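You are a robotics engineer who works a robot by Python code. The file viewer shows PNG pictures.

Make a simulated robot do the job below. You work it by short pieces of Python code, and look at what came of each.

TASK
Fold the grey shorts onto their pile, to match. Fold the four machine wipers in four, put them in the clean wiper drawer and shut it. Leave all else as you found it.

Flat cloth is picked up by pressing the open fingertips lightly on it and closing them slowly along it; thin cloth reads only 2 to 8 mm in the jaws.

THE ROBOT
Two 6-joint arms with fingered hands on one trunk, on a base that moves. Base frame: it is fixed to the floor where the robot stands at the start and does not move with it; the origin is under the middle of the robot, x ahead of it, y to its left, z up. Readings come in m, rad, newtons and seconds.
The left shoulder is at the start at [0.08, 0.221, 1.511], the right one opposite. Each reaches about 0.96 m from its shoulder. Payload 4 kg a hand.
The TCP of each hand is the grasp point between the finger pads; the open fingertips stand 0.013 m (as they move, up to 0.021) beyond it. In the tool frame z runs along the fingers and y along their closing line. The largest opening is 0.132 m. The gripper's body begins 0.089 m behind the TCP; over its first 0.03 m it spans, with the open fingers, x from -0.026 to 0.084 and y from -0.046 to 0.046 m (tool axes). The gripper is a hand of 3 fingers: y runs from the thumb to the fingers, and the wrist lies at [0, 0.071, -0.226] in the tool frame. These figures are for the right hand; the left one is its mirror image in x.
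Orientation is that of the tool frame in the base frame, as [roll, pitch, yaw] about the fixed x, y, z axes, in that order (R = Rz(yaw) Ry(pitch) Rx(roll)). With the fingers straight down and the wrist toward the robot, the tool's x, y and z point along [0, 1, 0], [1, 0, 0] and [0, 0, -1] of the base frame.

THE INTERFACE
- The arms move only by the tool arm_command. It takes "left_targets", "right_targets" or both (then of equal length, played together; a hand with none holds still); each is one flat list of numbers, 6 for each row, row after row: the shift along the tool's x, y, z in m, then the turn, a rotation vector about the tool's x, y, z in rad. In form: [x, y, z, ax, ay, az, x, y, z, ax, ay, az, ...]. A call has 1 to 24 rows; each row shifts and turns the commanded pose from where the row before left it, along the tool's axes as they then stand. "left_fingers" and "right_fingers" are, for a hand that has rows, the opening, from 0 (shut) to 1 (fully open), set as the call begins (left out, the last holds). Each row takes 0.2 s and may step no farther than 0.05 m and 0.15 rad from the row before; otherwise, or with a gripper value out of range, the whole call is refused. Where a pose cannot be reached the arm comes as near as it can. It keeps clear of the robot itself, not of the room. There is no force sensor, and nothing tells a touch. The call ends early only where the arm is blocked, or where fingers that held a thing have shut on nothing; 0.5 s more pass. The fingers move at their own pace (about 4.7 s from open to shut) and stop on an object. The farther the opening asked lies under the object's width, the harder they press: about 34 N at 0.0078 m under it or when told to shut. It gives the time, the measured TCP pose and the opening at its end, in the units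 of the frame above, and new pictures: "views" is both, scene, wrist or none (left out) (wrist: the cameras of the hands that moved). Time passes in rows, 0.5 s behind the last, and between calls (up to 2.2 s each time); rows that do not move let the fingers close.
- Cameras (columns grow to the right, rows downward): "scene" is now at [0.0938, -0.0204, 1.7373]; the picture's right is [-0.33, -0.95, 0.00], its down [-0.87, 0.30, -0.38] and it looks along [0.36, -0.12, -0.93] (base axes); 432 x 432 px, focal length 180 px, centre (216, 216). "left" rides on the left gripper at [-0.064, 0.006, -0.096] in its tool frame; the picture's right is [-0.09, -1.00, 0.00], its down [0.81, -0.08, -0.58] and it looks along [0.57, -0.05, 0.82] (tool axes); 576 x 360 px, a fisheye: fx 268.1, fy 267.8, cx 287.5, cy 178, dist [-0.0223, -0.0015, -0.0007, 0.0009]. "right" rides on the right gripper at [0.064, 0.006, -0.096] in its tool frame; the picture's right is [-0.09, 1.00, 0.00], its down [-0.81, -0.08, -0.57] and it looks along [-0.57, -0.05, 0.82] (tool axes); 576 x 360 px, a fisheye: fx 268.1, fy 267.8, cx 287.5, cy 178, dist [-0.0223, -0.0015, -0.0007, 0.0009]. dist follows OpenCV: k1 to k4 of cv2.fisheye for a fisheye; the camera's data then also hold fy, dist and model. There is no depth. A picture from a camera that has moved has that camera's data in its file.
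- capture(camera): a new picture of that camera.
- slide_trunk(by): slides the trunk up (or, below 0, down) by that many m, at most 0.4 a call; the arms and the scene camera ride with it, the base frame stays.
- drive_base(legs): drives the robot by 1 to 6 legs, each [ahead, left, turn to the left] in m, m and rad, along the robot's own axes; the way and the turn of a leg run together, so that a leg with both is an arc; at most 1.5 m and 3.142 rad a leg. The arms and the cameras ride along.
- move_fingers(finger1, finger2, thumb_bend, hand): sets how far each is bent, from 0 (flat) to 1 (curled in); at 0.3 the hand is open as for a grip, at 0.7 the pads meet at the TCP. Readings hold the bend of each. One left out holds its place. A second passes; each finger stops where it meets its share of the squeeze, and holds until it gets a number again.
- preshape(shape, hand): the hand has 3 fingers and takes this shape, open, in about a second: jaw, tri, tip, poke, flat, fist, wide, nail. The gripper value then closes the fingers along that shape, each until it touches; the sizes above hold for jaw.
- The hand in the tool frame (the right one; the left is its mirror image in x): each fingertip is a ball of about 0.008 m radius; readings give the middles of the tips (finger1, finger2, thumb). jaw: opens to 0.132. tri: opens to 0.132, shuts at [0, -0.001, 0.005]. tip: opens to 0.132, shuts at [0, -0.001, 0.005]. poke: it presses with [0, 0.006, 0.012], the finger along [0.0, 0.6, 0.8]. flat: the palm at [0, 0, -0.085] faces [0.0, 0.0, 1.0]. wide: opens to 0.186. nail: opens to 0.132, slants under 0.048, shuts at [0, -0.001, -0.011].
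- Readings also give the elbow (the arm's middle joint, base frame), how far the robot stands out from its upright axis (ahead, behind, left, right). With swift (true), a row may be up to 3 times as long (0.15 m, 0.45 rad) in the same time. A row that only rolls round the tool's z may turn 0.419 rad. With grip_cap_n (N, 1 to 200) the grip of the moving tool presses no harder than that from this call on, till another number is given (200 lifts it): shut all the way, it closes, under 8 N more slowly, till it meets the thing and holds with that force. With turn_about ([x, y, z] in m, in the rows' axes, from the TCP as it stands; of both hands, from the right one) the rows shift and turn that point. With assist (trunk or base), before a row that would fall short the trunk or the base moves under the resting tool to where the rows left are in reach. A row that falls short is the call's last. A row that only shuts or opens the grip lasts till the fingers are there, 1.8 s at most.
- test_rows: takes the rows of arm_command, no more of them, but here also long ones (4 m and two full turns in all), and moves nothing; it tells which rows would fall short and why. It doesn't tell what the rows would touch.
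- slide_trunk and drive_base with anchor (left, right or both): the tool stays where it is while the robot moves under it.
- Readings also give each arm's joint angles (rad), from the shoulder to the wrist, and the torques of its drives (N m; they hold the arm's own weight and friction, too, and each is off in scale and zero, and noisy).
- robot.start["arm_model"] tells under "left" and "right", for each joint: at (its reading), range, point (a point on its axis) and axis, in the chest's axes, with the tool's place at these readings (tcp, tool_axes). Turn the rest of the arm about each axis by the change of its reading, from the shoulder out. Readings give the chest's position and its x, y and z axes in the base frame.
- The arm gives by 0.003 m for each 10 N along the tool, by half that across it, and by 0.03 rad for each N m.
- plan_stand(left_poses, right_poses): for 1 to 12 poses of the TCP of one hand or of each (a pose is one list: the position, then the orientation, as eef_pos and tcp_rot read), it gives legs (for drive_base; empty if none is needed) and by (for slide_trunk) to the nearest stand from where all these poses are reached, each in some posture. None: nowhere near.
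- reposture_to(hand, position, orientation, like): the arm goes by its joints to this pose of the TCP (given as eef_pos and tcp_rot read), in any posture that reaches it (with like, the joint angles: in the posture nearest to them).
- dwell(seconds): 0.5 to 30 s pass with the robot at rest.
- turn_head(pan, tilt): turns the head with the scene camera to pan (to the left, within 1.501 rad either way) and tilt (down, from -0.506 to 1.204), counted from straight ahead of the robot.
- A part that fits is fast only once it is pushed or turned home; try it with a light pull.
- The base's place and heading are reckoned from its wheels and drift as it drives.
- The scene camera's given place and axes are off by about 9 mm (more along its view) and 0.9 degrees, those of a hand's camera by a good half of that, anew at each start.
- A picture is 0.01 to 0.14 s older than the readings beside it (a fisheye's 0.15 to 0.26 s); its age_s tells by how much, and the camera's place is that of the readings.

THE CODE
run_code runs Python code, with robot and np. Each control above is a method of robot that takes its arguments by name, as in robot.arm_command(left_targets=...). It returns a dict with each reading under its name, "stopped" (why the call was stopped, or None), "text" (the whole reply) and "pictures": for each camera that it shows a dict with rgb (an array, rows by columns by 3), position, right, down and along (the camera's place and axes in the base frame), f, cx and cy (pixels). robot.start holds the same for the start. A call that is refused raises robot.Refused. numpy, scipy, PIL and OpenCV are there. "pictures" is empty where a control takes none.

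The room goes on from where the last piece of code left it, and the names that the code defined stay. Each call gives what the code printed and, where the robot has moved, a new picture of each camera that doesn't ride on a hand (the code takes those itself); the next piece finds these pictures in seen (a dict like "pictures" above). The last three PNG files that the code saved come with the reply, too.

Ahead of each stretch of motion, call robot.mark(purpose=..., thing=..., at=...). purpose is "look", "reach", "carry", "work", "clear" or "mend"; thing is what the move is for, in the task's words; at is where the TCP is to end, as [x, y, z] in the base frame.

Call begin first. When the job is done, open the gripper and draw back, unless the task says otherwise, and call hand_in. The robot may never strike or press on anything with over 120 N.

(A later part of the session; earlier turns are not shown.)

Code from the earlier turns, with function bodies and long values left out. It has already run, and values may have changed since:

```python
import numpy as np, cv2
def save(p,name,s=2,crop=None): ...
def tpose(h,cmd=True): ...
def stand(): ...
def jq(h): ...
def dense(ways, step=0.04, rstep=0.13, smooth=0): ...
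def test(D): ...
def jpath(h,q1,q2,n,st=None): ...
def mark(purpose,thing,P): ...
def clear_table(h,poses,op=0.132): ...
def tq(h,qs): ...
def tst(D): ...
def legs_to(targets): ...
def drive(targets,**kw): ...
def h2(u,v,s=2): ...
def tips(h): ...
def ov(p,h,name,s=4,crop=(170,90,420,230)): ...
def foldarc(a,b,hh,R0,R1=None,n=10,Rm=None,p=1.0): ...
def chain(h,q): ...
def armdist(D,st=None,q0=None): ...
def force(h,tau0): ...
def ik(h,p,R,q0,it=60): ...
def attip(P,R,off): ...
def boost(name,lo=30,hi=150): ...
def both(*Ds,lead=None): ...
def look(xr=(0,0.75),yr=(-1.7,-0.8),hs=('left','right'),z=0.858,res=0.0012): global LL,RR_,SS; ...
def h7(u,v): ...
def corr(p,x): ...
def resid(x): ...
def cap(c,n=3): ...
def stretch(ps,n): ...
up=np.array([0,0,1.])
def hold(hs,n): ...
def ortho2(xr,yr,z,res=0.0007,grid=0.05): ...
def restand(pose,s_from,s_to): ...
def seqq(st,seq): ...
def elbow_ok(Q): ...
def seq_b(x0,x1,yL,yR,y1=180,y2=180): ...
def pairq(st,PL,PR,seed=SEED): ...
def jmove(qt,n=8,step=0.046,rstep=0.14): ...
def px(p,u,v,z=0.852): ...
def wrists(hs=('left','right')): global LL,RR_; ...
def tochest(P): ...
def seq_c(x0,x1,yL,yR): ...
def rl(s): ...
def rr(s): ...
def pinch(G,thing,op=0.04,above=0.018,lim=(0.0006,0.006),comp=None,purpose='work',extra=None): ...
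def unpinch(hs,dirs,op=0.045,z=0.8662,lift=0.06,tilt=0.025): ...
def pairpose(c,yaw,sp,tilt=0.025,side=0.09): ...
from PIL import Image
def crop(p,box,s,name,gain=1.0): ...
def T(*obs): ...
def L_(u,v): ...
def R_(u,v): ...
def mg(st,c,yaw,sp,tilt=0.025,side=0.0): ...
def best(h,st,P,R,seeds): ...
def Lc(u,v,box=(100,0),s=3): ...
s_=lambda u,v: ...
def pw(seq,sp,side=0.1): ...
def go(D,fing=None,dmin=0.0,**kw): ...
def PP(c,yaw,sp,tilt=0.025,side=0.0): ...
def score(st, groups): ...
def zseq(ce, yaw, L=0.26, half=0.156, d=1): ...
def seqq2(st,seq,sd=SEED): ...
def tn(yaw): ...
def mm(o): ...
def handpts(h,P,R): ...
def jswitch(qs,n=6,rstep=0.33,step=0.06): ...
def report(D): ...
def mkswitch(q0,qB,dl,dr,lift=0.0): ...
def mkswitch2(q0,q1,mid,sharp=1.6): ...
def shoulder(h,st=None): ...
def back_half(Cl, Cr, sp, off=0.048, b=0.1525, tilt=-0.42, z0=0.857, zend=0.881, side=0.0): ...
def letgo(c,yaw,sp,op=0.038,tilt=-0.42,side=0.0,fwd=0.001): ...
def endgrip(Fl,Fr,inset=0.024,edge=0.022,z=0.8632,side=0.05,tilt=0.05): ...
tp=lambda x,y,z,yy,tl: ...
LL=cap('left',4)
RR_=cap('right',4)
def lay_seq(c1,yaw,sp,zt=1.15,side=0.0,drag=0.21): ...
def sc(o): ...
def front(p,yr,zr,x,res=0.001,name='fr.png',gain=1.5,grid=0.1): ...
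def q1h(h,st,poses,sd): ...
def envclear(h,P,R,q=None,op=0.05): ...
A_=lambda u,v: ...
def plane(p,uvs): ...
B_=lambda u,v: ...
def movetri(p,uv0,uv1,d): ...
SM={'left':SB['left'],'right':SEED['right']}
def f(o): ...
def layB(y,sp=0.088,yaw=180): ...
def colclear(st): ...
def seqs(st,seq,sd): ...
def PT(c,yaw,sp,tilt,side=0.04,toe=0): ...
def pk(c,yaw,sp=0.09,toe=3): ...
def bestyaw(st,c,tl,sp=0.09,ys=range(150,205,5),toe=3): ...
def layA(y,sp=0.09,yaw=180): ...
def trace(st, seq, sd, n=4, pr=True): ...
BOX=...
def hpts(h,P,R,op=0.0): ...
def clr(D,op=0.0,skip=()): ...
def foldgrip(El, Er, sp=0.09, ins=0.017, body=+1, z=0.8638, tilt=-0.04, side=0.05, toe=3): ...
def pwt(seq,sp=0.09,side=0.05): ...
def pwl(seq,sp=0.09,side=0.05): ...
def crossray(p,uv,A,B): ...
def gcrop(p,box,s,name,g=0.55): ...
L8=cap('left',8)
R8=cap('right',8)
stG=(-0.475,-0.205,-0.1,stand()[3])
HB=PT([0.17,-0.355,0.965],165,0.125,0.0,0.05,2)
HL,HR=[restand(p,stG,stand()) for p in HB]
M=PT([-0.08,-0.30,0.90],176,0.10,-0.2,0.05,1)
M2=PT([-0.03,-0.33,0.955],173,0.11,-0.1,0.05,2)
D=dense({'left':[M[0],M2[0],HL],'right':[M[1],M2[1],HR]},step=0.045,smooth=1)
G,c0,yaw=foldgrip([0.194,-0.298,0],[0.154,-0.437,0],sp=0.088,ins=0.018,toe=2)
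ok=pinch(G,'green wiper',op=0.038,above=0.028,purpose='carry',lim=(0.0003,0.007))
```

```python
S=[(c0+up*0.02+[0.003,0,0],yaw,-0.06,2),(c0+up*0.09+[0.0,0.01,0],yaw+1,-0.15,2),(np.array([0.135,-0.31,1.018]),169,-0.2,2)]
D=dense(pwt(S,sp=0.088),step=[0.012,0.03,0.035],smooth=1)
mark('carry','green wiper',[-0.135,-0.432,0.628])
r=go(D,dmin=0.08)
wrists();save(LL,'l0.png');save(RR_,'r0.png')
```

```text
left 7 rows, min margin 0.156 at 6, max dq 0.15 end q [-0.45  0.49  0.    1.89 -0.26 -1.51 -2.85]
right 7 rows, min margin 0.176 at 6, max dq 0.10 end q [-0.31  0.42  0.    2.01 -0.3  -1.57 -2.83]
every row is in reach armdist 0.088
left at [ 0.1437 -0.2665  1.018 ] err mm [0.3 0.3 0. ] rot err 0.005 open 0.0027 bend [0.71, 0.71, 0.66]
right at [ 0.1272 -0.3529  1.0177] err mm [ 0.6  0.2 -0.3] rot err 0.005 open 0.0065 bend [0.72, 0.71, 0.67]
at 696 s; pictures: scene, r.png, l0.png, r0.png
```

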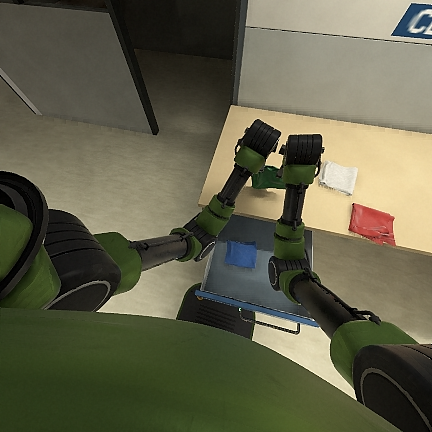

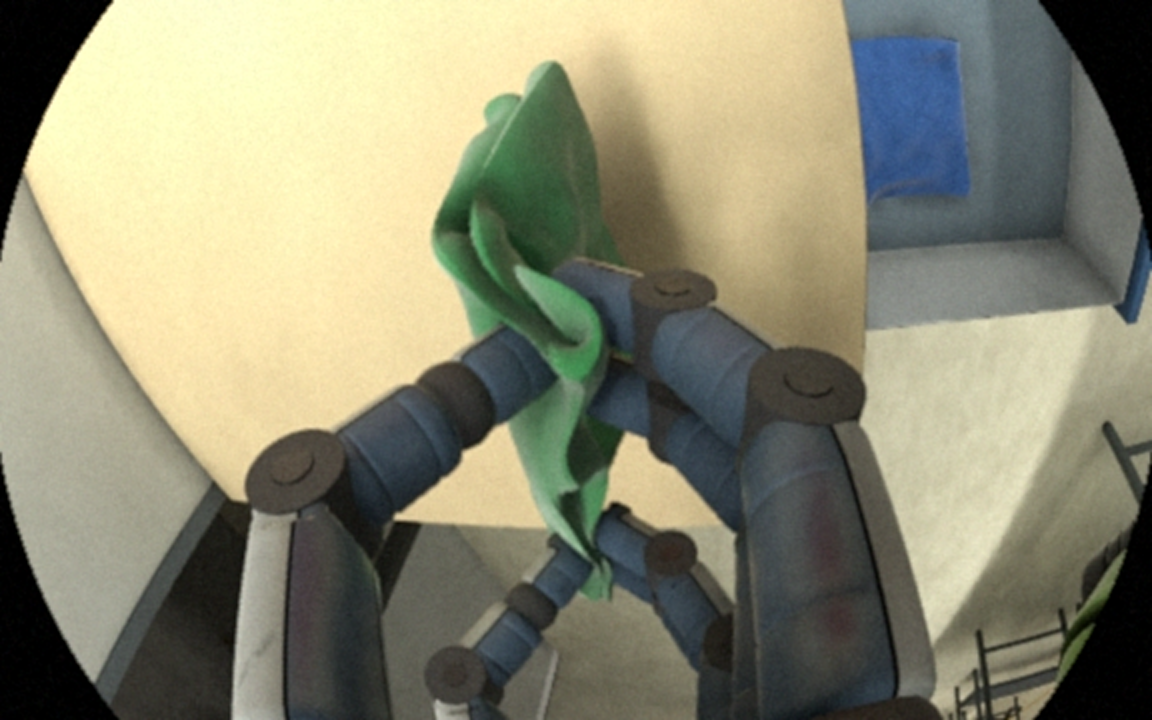

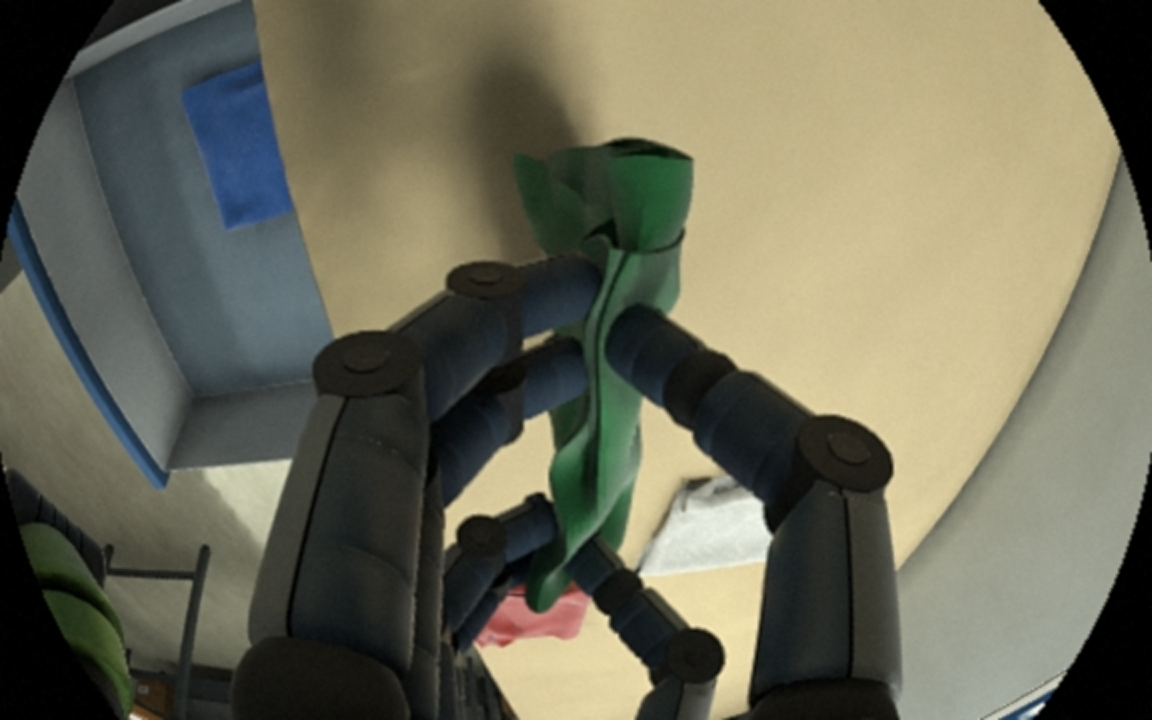

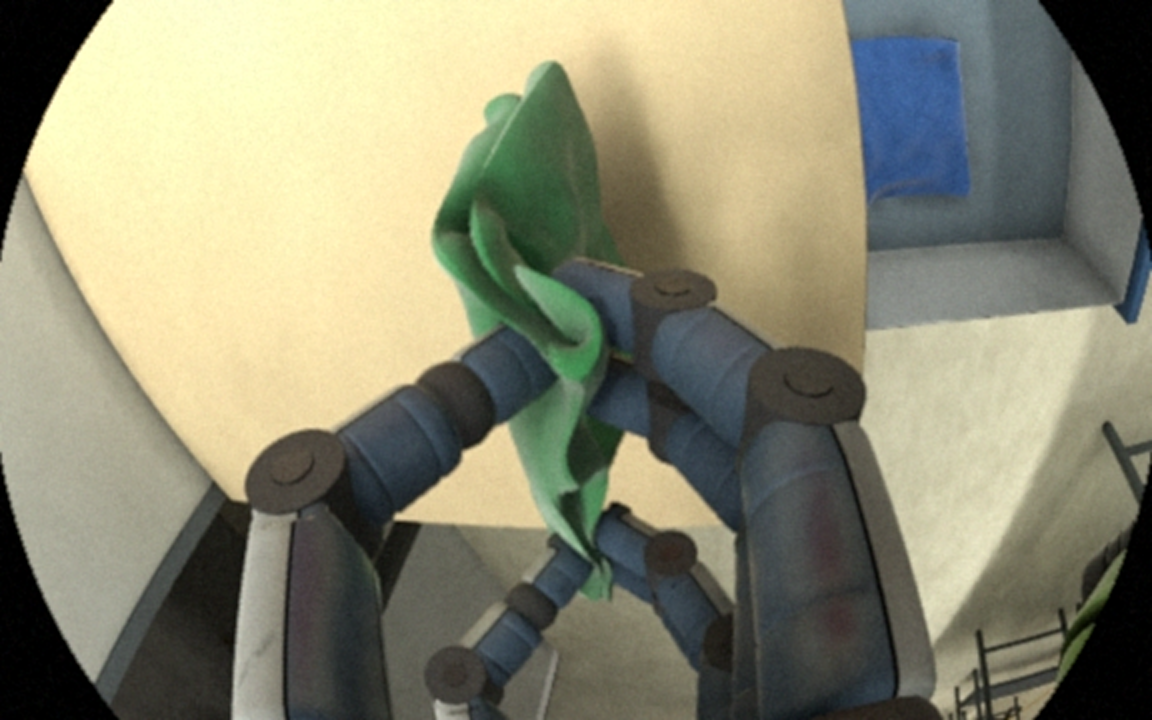

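```python
r=drive([(-0.585,-0.432,-0.02)]);print(tpose('left')[0],tpose('right')[0])
wrists()
ortho2((-0.36,0.06),(-0.64,-0.08),0.604,res=0.001)
```

```text
stopped None stand [-0.589 -0.434 -0.027  1.317]
[ 0.0333 -0.4432  1.0181] [ 0.0234 -0.5308  1.0172]
at 699 s; pictures: scene, l.png, r.png, o2.png
```

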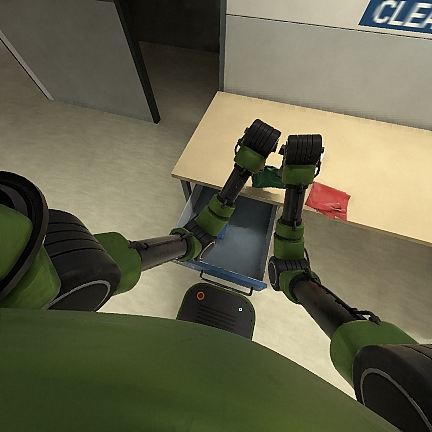

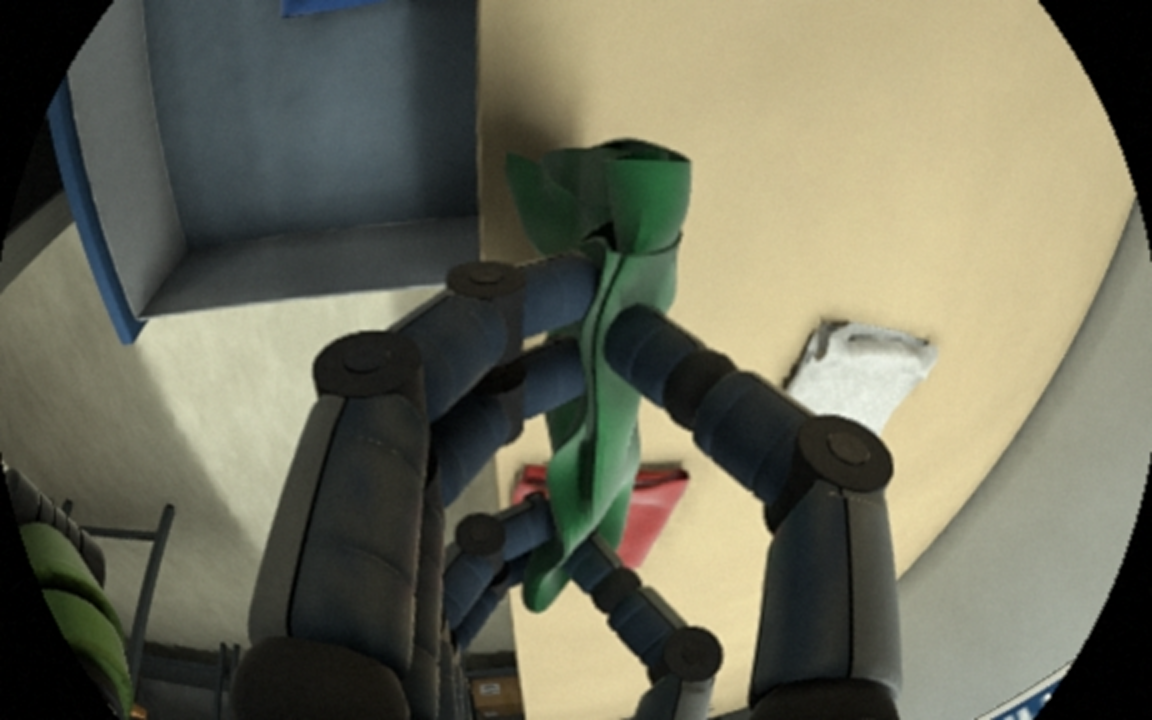

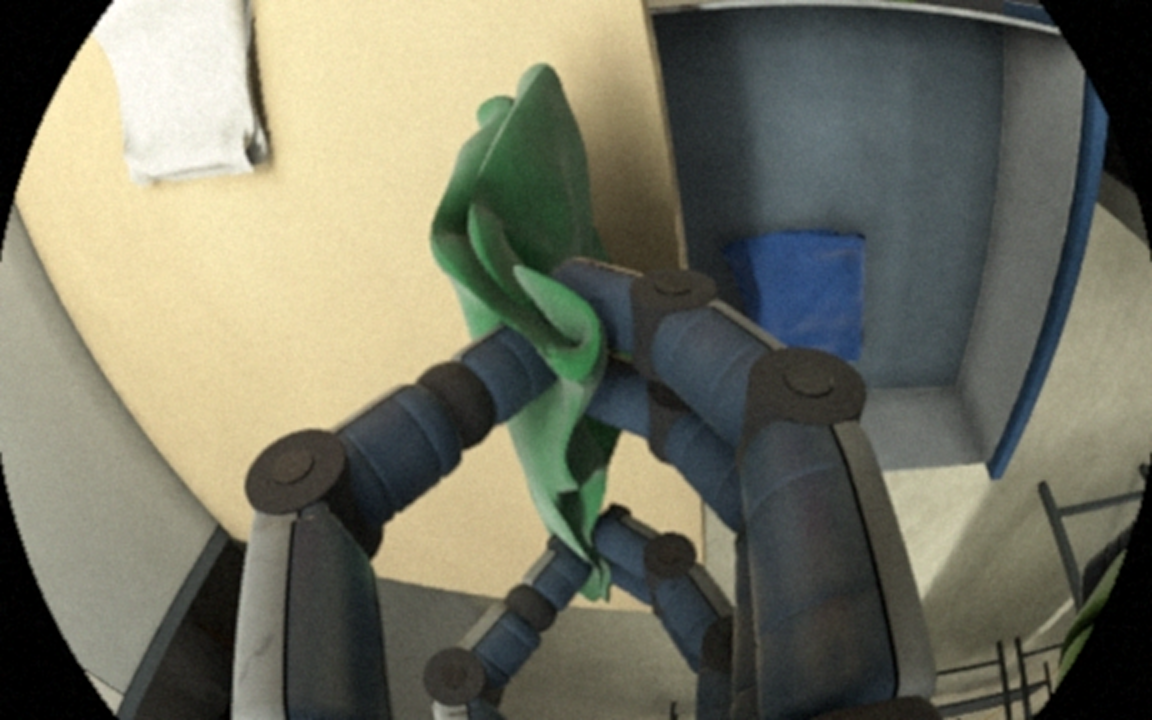

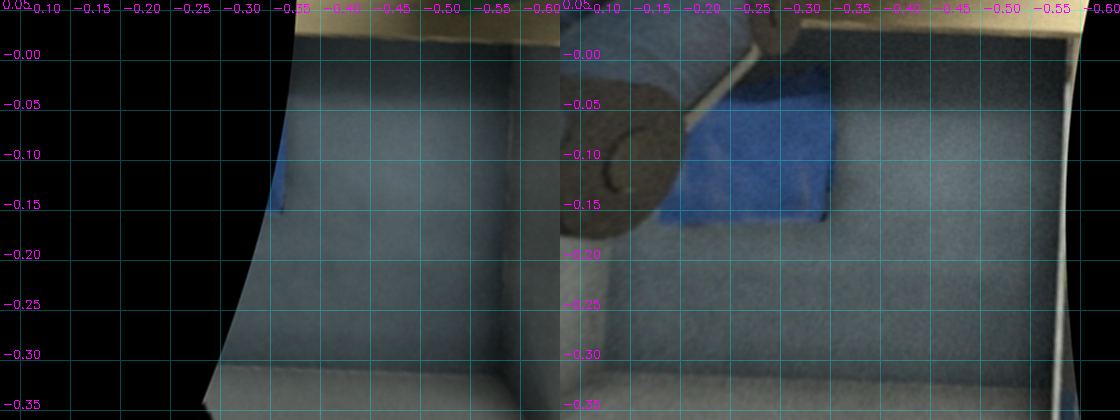

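```python
BOX['rw']=([-0.31,-0.593,0.59],[0.3,-0.582,0.738])
yc=-0.442;ln=-0.06
S=[([-0.06,-0.455,1.005],177,-0.25,0.0),([-0.085,yc,0.92],178,-0.38,-0.03),([-0.07,yc,0.83],178,-0.55,ln),(np.array([-0.028,yc,0.778]),178,-0.66,ln)]
S2=[([-0.05,yc,0.746],178,-0.62,ln),([-0.088,yc,0.705],178,-0.52,ln),([-0.117,yc,0.66],178,-0.4,ln),([-0.135,yc,0.628],178,-0.25,ln)]
D=dense(pwl(S,sp=0.088),step=0.03,smooth=1);print(clr(D));print(clr(pwl(S2,sp=0.088)))
if min(clr(D).values())>0.012: r=go(D,dmin=0.08)
wrists()
```

```text
{'table': 0.025, 'cab': 0.076, 'front': 0.124, 'bar': 0.205, 'lw': 0.201, 'rw': 0.084}
{'table': 0.046, 'cab': 0.095, 'front': 0.032, 'bar': 0.114, 'lw': 0.165, 'rw': 0.012}
left 12 rows, min margin 0.152 at 0, max dq 0.19 end q [-0.46 -0.16  0.    1.75 -0.99 -0.44 -2.03]
right 12 rows, min margin 0.180 at 0, max dq 0.17 end q [-0.58 -0.11  0.    1.7  -1.16 -0.64 -1.93]
every row is in reach armdist 0.088
left at [-0.0264 -0.3981  0.7782] err mm [ 0.1 -0.   0.2] rot err 0.002 open 0.0027 bend [0.71, 0.71, 0.66]
right at [-0.0288 -0.4864  0.7776] err mm [ 0.7 -0.4 -0.4] rot err 0.003 open 0.0065 bend [0.72, 0.71, 0.67]
at 703 s; pictures: scene, l.png, r.png
```

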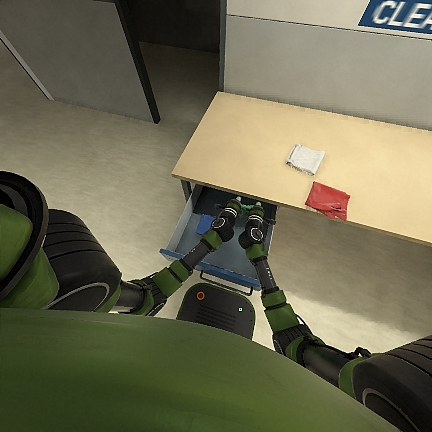

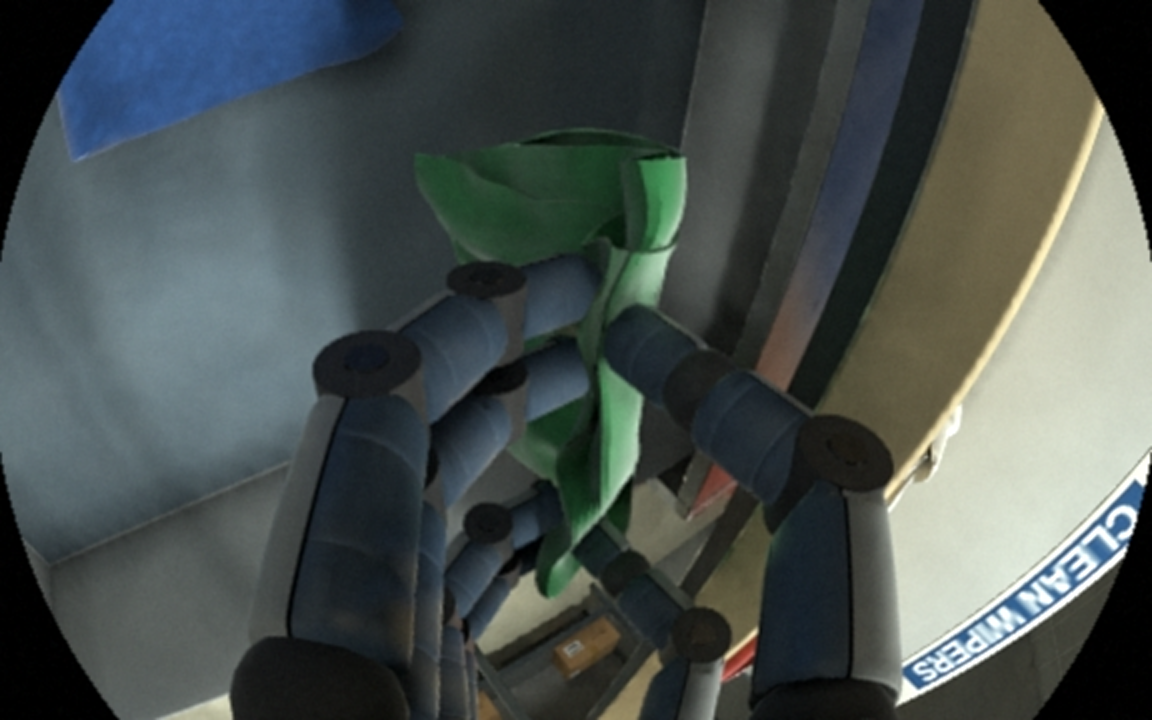

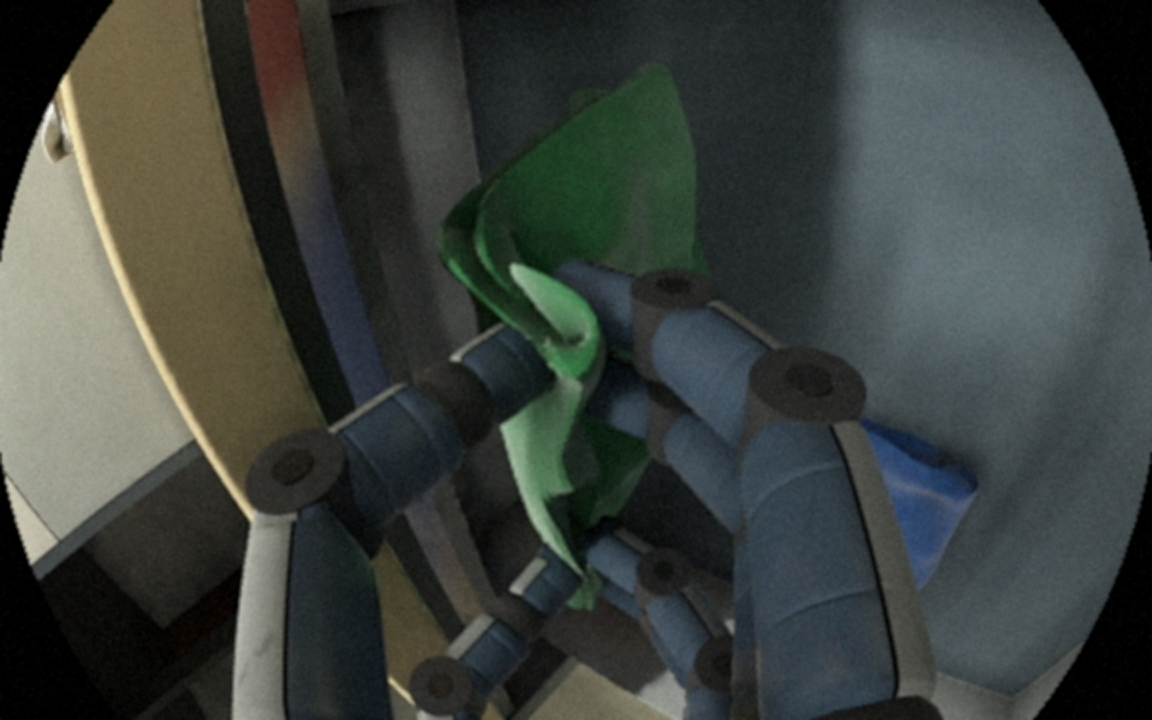

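```python
for h,p,uv in [('left',LL,(417,156)),('right',RR_,(655,66)),('right',RR_,(585,92))]:
    P=tpose(h)[0]
    print(uv,[(px(p,*uv,z).round(3).tolist(),round(float(np.linalg.norm(px(p,*uv,z)-P)),3)) for z in (0.64,0.655,0.67)])
```

```text
(417, 156) [([-0.005, -0.405, 0.64], 0.14), ([-0.011, -0.399, 0.655], 0.124), ([-0.016, -0.393, 0.67], 0.109)]
(655, 66) [([0.027, -0.535, 0.64], 0.157), ([0.018, -0.535, 0.655], 0.141), ([0.01, -0.536, 0.67], 0.125)]
(585, 92) [([0.067, -0.523, 0.64], 0.172), ([0.055, -0.525, 0.655], 0.154), ([0.044, -0.526, 0.67], 0.137)]
at 703 s; pictures: none, as the robot has not moved
```

```python
S2=[([-0.038,yc,0.753],178,-0.65,ln),([-0.075,yc,0.725],178,-0.58,ln),([-0.11,yc,0.688],178,-0.48,ln),([-0.13,yc,0.652],178,-0.36,ln),([-0.138,yc,0.628],178,-0.25,ln)]
D=dense(pwl(S2,sp=0.088),step=0.018,smooth=1);print(clr(D))
r=go(D,dmin=0.08)
wrists();ortho2((-0.2,0.08),(-0.58,-0.3),0.612,res=0.0006)
```

```text
{'table': 0.031, 'cab': 0.081, 'front': 0.031, 'bar': 0.113, 'lw': 0.165, 'rw': 0.012}
left 11 rows, min margin 0.848 at 0, max dq 0.12 end q [-0.54 -0.2   0.    1.54 -0.71 -0.55 -2.12]
right 11 rows, min margin 0.897 at 0, max dq 0.10 end q [-0.64 -0.15  0.    1.5  -0.86 -0.72 -2.01]
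every row is in reach armdist 0.088
left at [-0.1363 -0.3982  0.6282] err mm [ 0.1 -0.1  0.2] rot err 0.004 open 0.0031 bend [0.71, 0.71, 0.66]
right at [-0.1392 -0.4867  0.6284] err mm [ 0.4 -0.7  0.4] rot err 0.006 open 0.0065 bend [0.72, 0.71, 0.67]
at 706 s; pictures: scene, l.png, r.png, o2.png
```

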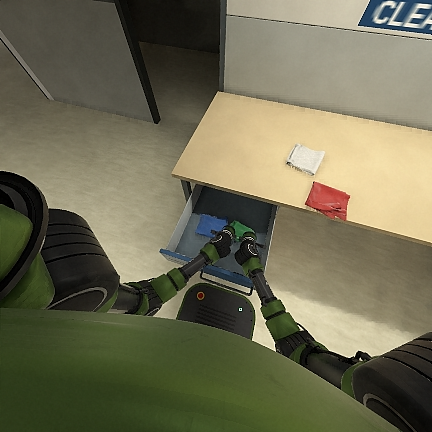

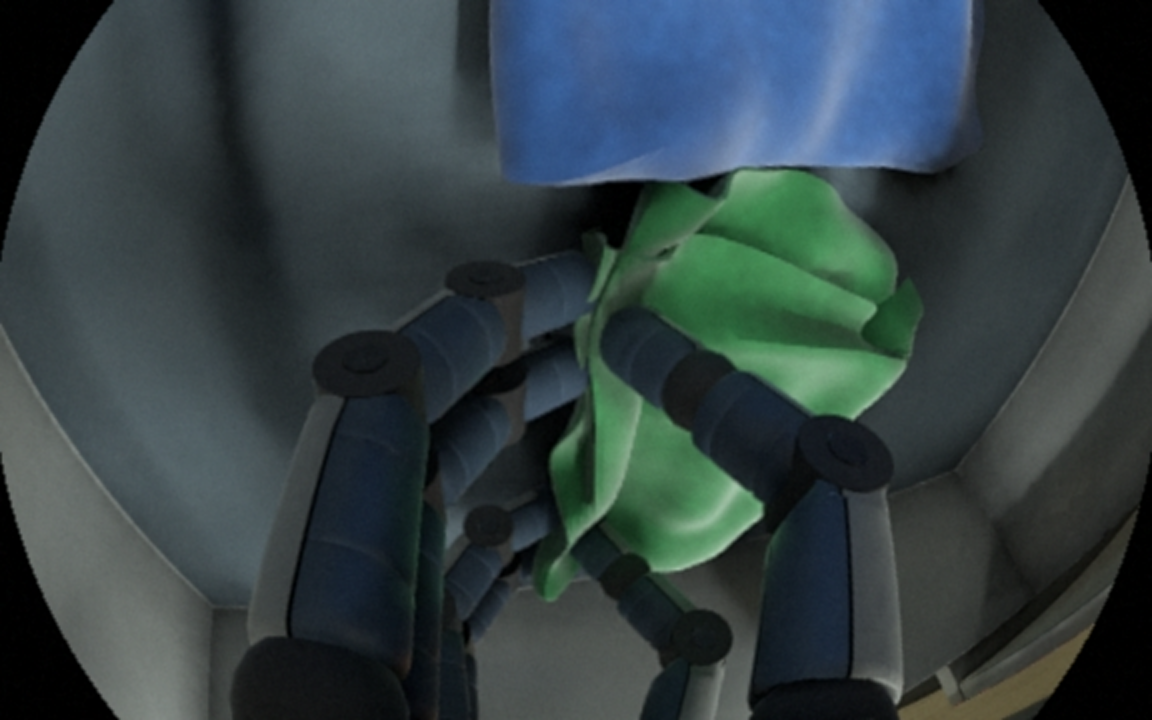

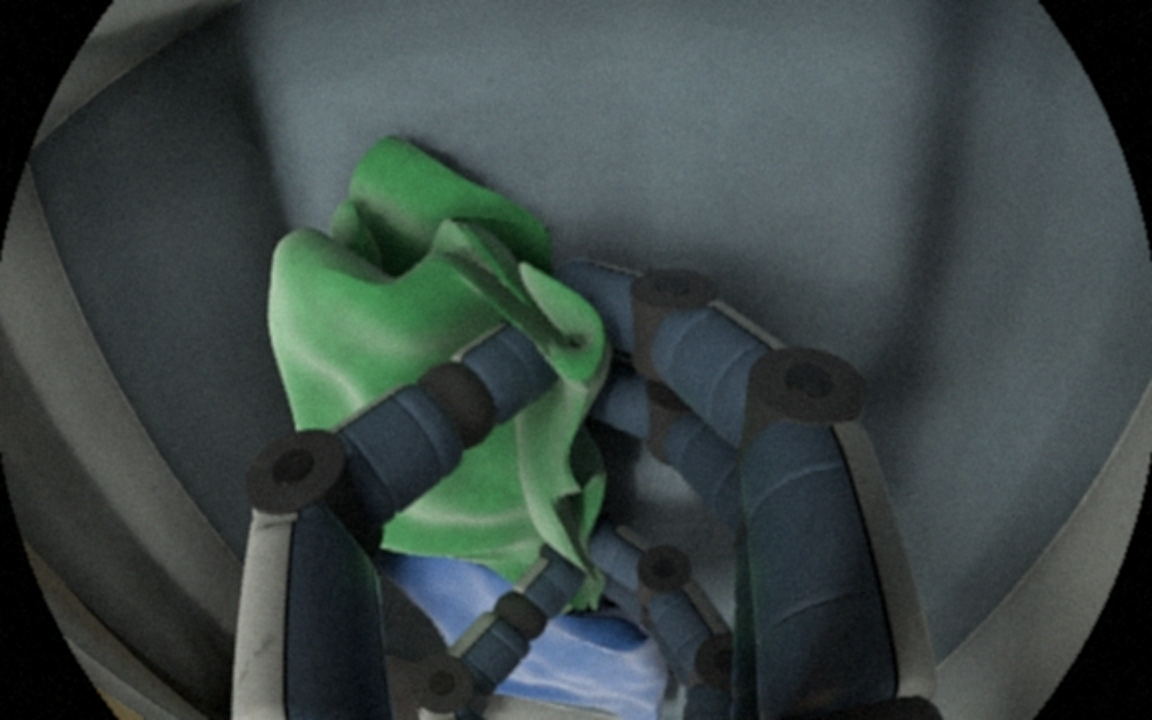

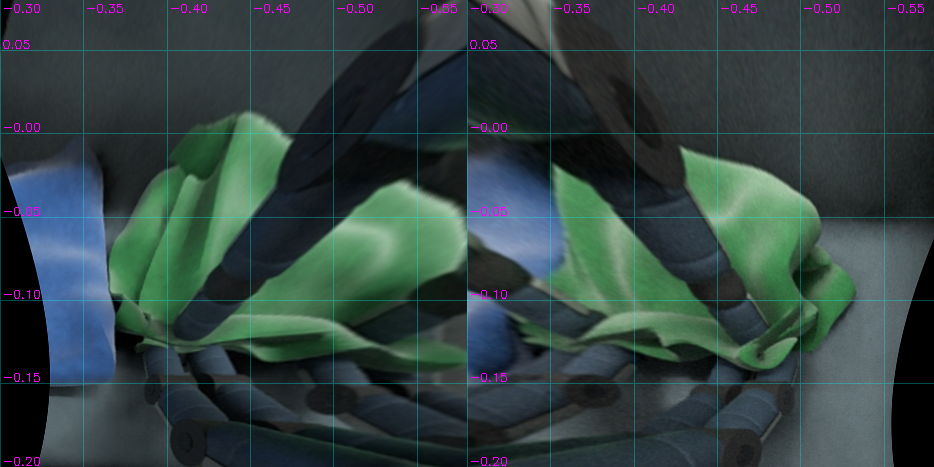

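```python
ycB=-0.455;ln=-0.06
S=[([-0.135,-0.445,0.68],178,-0.22,ln),([-0.15,-0.45,0.775],178,-0.15,ln),([-0.22,ycB,0.79],178,-0.05,ln),([-0.272,ycB,0.775],178,0.0,ln)]
SB2=[([-0.225,ycB,0.737],178,0.05,ln),([-0.175,ycB,0.707],178,0.2,ln),([-0.135,ycB+0.008,0.668],178,0.35,ln),([-0.115,ycB+0.013,0.635],178,0.5,ln)]
D=dense(pwl(S,sp=0.088),step=0.028,smooth=1);print(clr(D));print(clr(pwl(SB2,sp=0.088)))
W=pwl(S+SB2,sp=0.088);print(tst(W))
mark('mend','green wiper',S[-1][0])
if min(clr(D).values())>0.008: r=go(D,dmin=0.08)
wrists()
```

```text
{'table': 0.119, 'cab': 0.16, 'front': 0.022, 'bar': 0.103, 'lw': 0.17, 'rw': 0.015}
{'table': 0.029, 'cab': 0.085, 'front': 0.036, 'bar': 0.108, 'lw': 0.168, 'rw': 0.009}
every row is in reach
left 10 rows, min margin 0.369 at 9, max dq 0.13 end q [-0.78 -0.39  0.    2.2  -0.42 -1.24 -2.31]
right 10 rows, min margin 0.368 at 9, max dq 0.11 end q [-0.79 -0.39  0.    2.2  -0.5  -1.32 -2.35]
every row is in reach armdist 0.088
left at [-0.2707 -0.4112  0.7749] err mm [-0.2 -0.2 -0.1] rot err 0.005 open 0.0031 bend [0.71, 0.71, 0.66]
right at [-0.2736 -0.5001  0.7751] err mm [-0.  -1.1  0.1] rot err 0.005 open 0.0065 bend [0.72, 0.71, 0.67]
at 709 s; pictures: scene, l.png, r.png
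```

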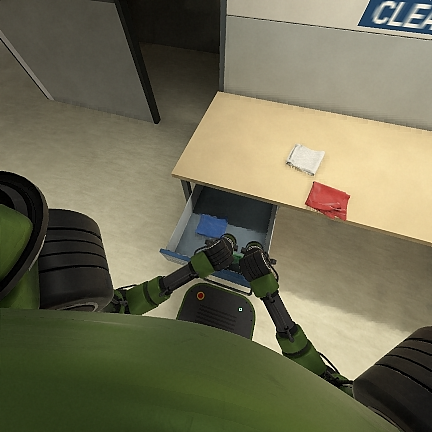

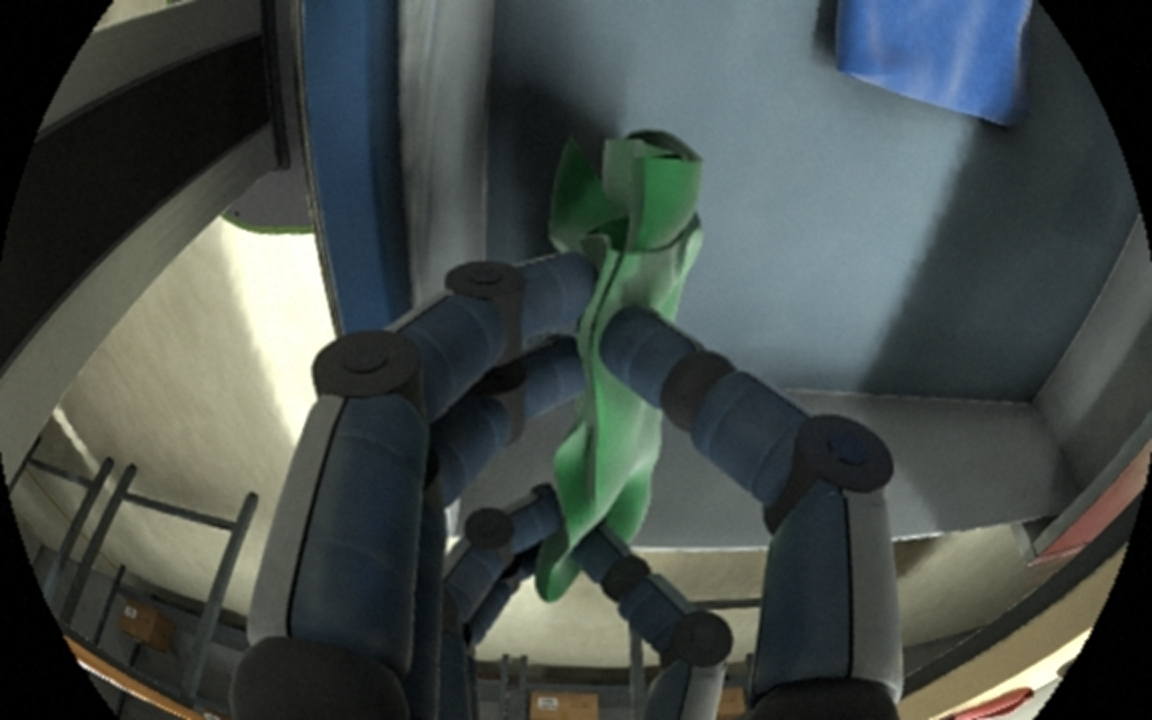

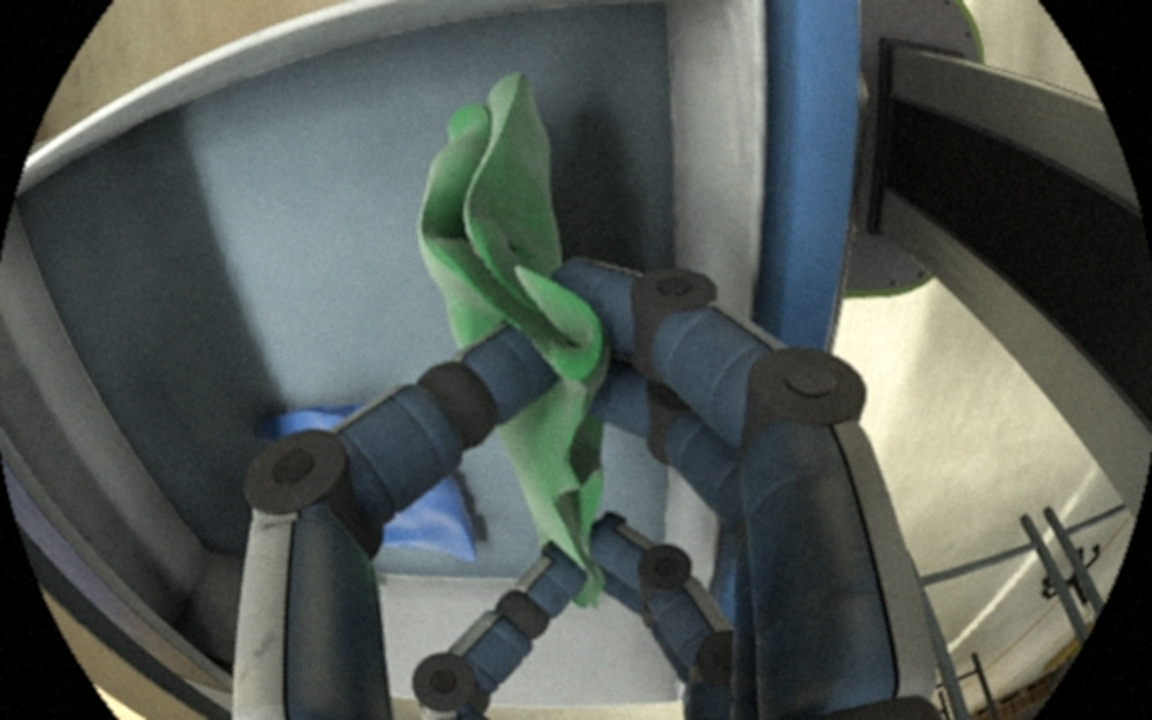

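```python
SB1=[([-0.262,ycB,0.755],178,0.0,ln),([-0.225,ycB,0.733],178,0.05,ln),([-0.18,ycB,0.705],178,0.18,ln)]
D=dense(pwl(SB1,sp=0.088),step=0.018,smooth=1);print(clr(D))
r=go(D,dmin=0.08)
wrists();SS=cap('scene');crop(SS,(160,190,290,300),7,'s.png',1.8)
```

```text
{'table': 0.133, 'cab': 0.183, 'front': 0.021, 'bar': 0.094, 'lw': 0.196, 'rw': 0.053}
left 7 rows, min margin 0.421 at 0, max dq 0.07 end q [-0.5  -0.11  0.    1.78 -0.17 -1.18 -2.58]
right 7 rows, min margin 0.410 at 6, max dq 0.08 end q [-0.51 -0.1   0.    1.78 -0.27 -1.24 -2.59]
every row is in reach armdist 0.088
left at [-0.1788 -0.4114  0.7054] err mm [-0.3 -0.4  0.4] rot err 0.006 open 0.0031 bend [0.71, 0.71, 0.66]
right at [-0.1813 -0.4997  0.7055] err mm [ 0.2 -0.8  0.5] rot err 0.007 open 0.0065 bend [0.72, 0.71, 0.67]
at 711 s; pictures: scene, l.png, r.png, s.png
```

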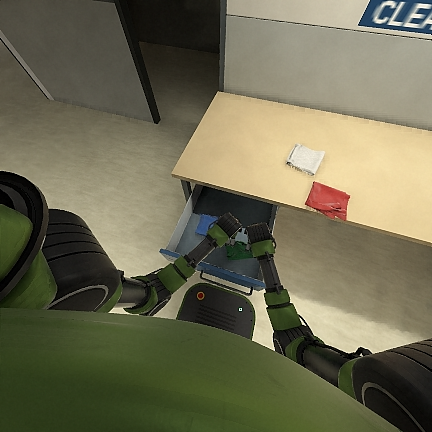

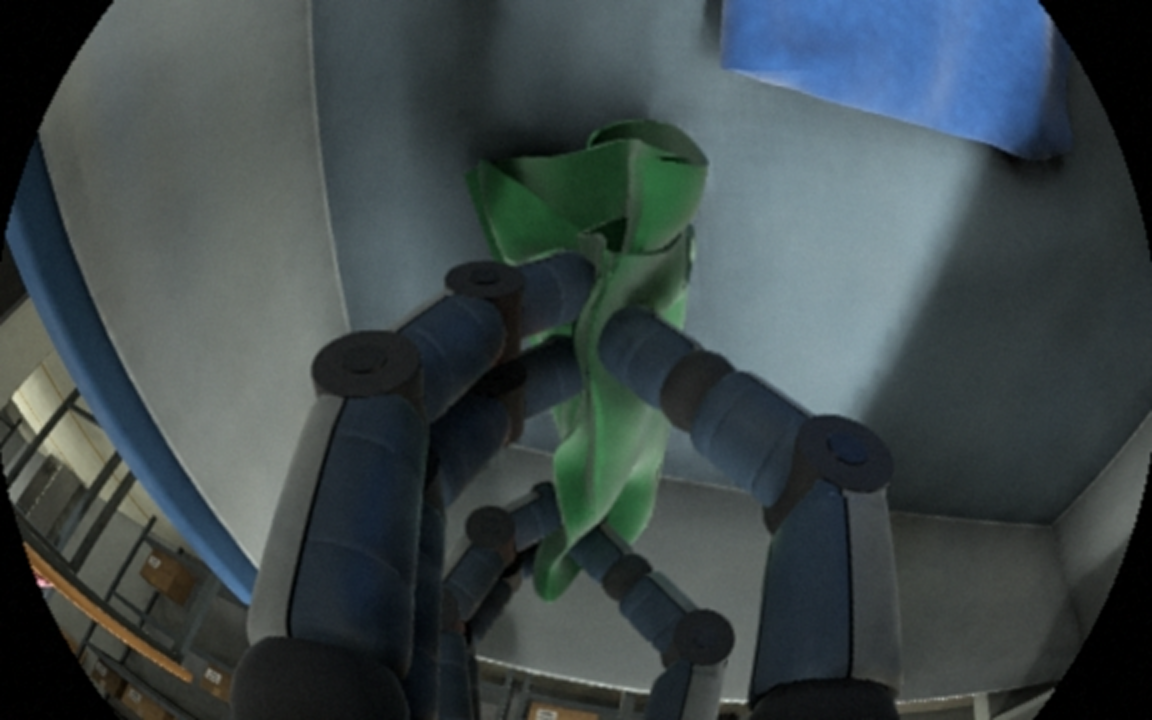

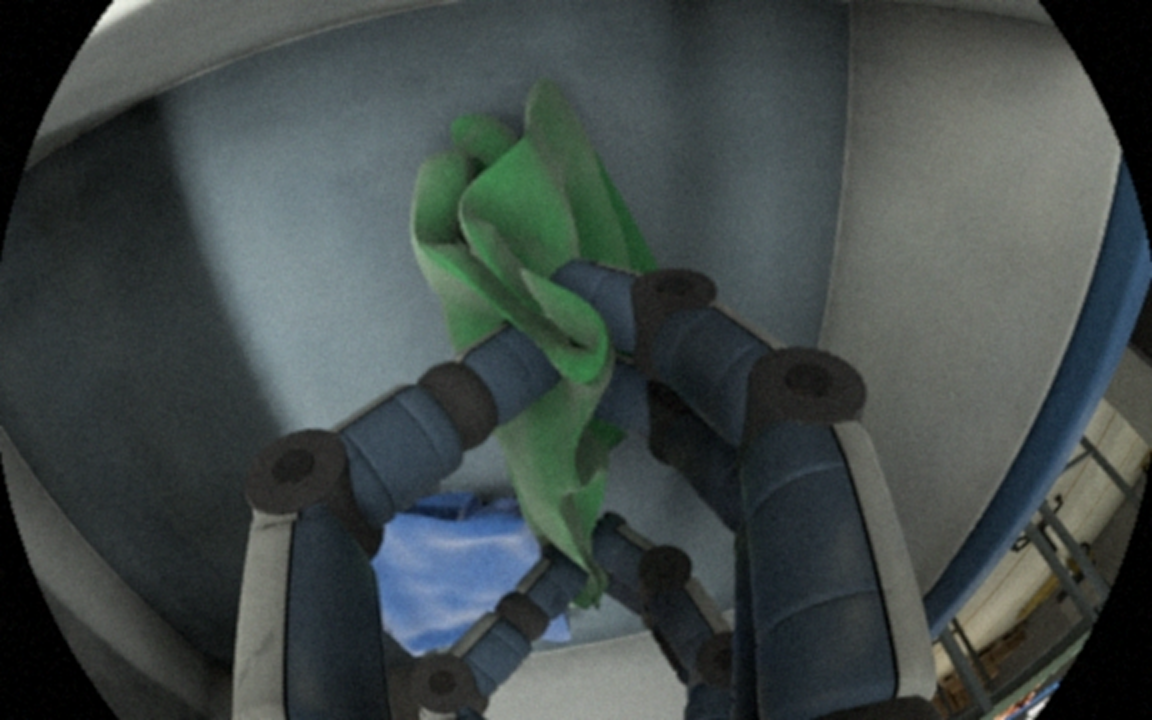

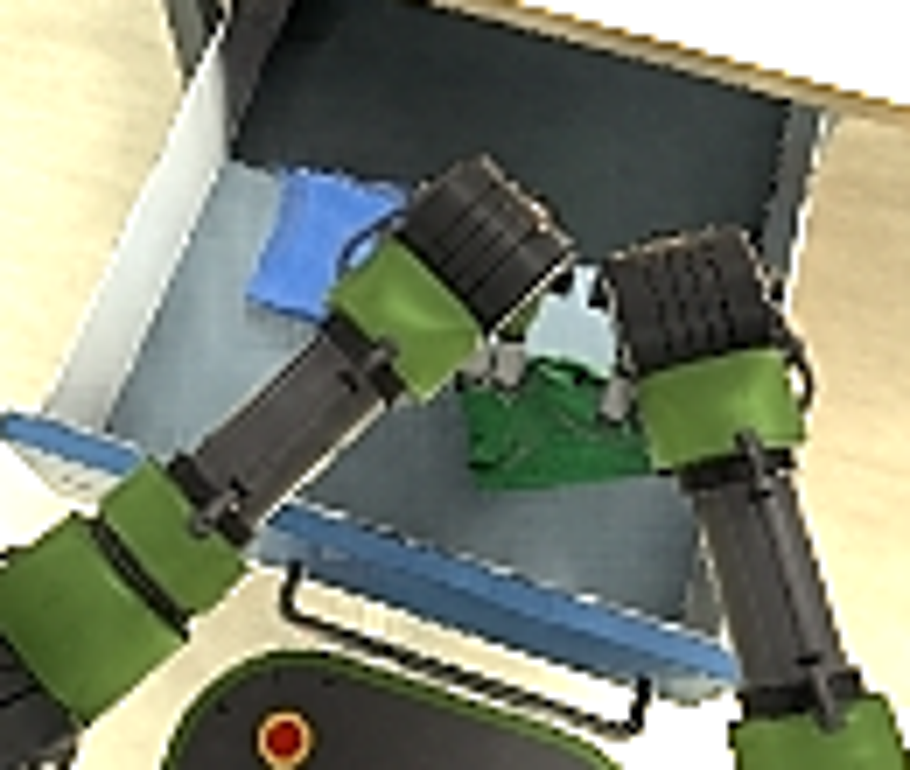

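```python
print(px(RR_,545,85,0.606).round(3),px(RR_,465,125,0.615).round(3),px(LL,468,178,0.606).round(3))
SB2=[([-0.152,ycB+0.003,0.68],178,0.28,ln),([-0.128,ycB+0.008,0.653],178,0.42,ln),([-0.108,ycB+0.011,0.636],178,0.5,ln)]
D=dense(pwl(SB2,sp=0.088),step=0.015,smooth=1);print(clr(D))
r=go(D,dmin=0.08)
wrists();SS=cap('scene');crop(SS,(160,190,290,300),7,'s.png',1.8)
```

```text
[-0.193 -0.544  0.606] [-0.163 -0.536  0.615] [-0.24  -0.419  0.606]
{'table': 0.022, 'cab': 0.078, 'front': 0.087, 'bar': 0.137, 'lw': 0.17, 'rw': 0.006}
left 7 rows, min margin 0.233 at 6, max dq 0.13 end q [-0.32  0.29  0.    1.09  0.02 -1.16 -2.77]
right 7 rows, min margin 0.274 at 6, max dq 0.14 end q [-0.39  0.32  0.    1.05 -0.09 -1.19 -2.73]
every row is in reach armdist 0.088
left at [-0.107  -0.4003  0.6366] err mm [-0.6 -0.3  0.6] rot err 0.005 open 0.0034 bend [0.71, 0.71, 0.66]
right at [-0.1089 -0.4886  0.6367] err mm [ 0.6 -0.6  0.7] rot err 0.005 open 0.0065 bend [0.72, 0.71, 0.67]
at 713 s; pictures: scene, l.png, r.png, s.png
```

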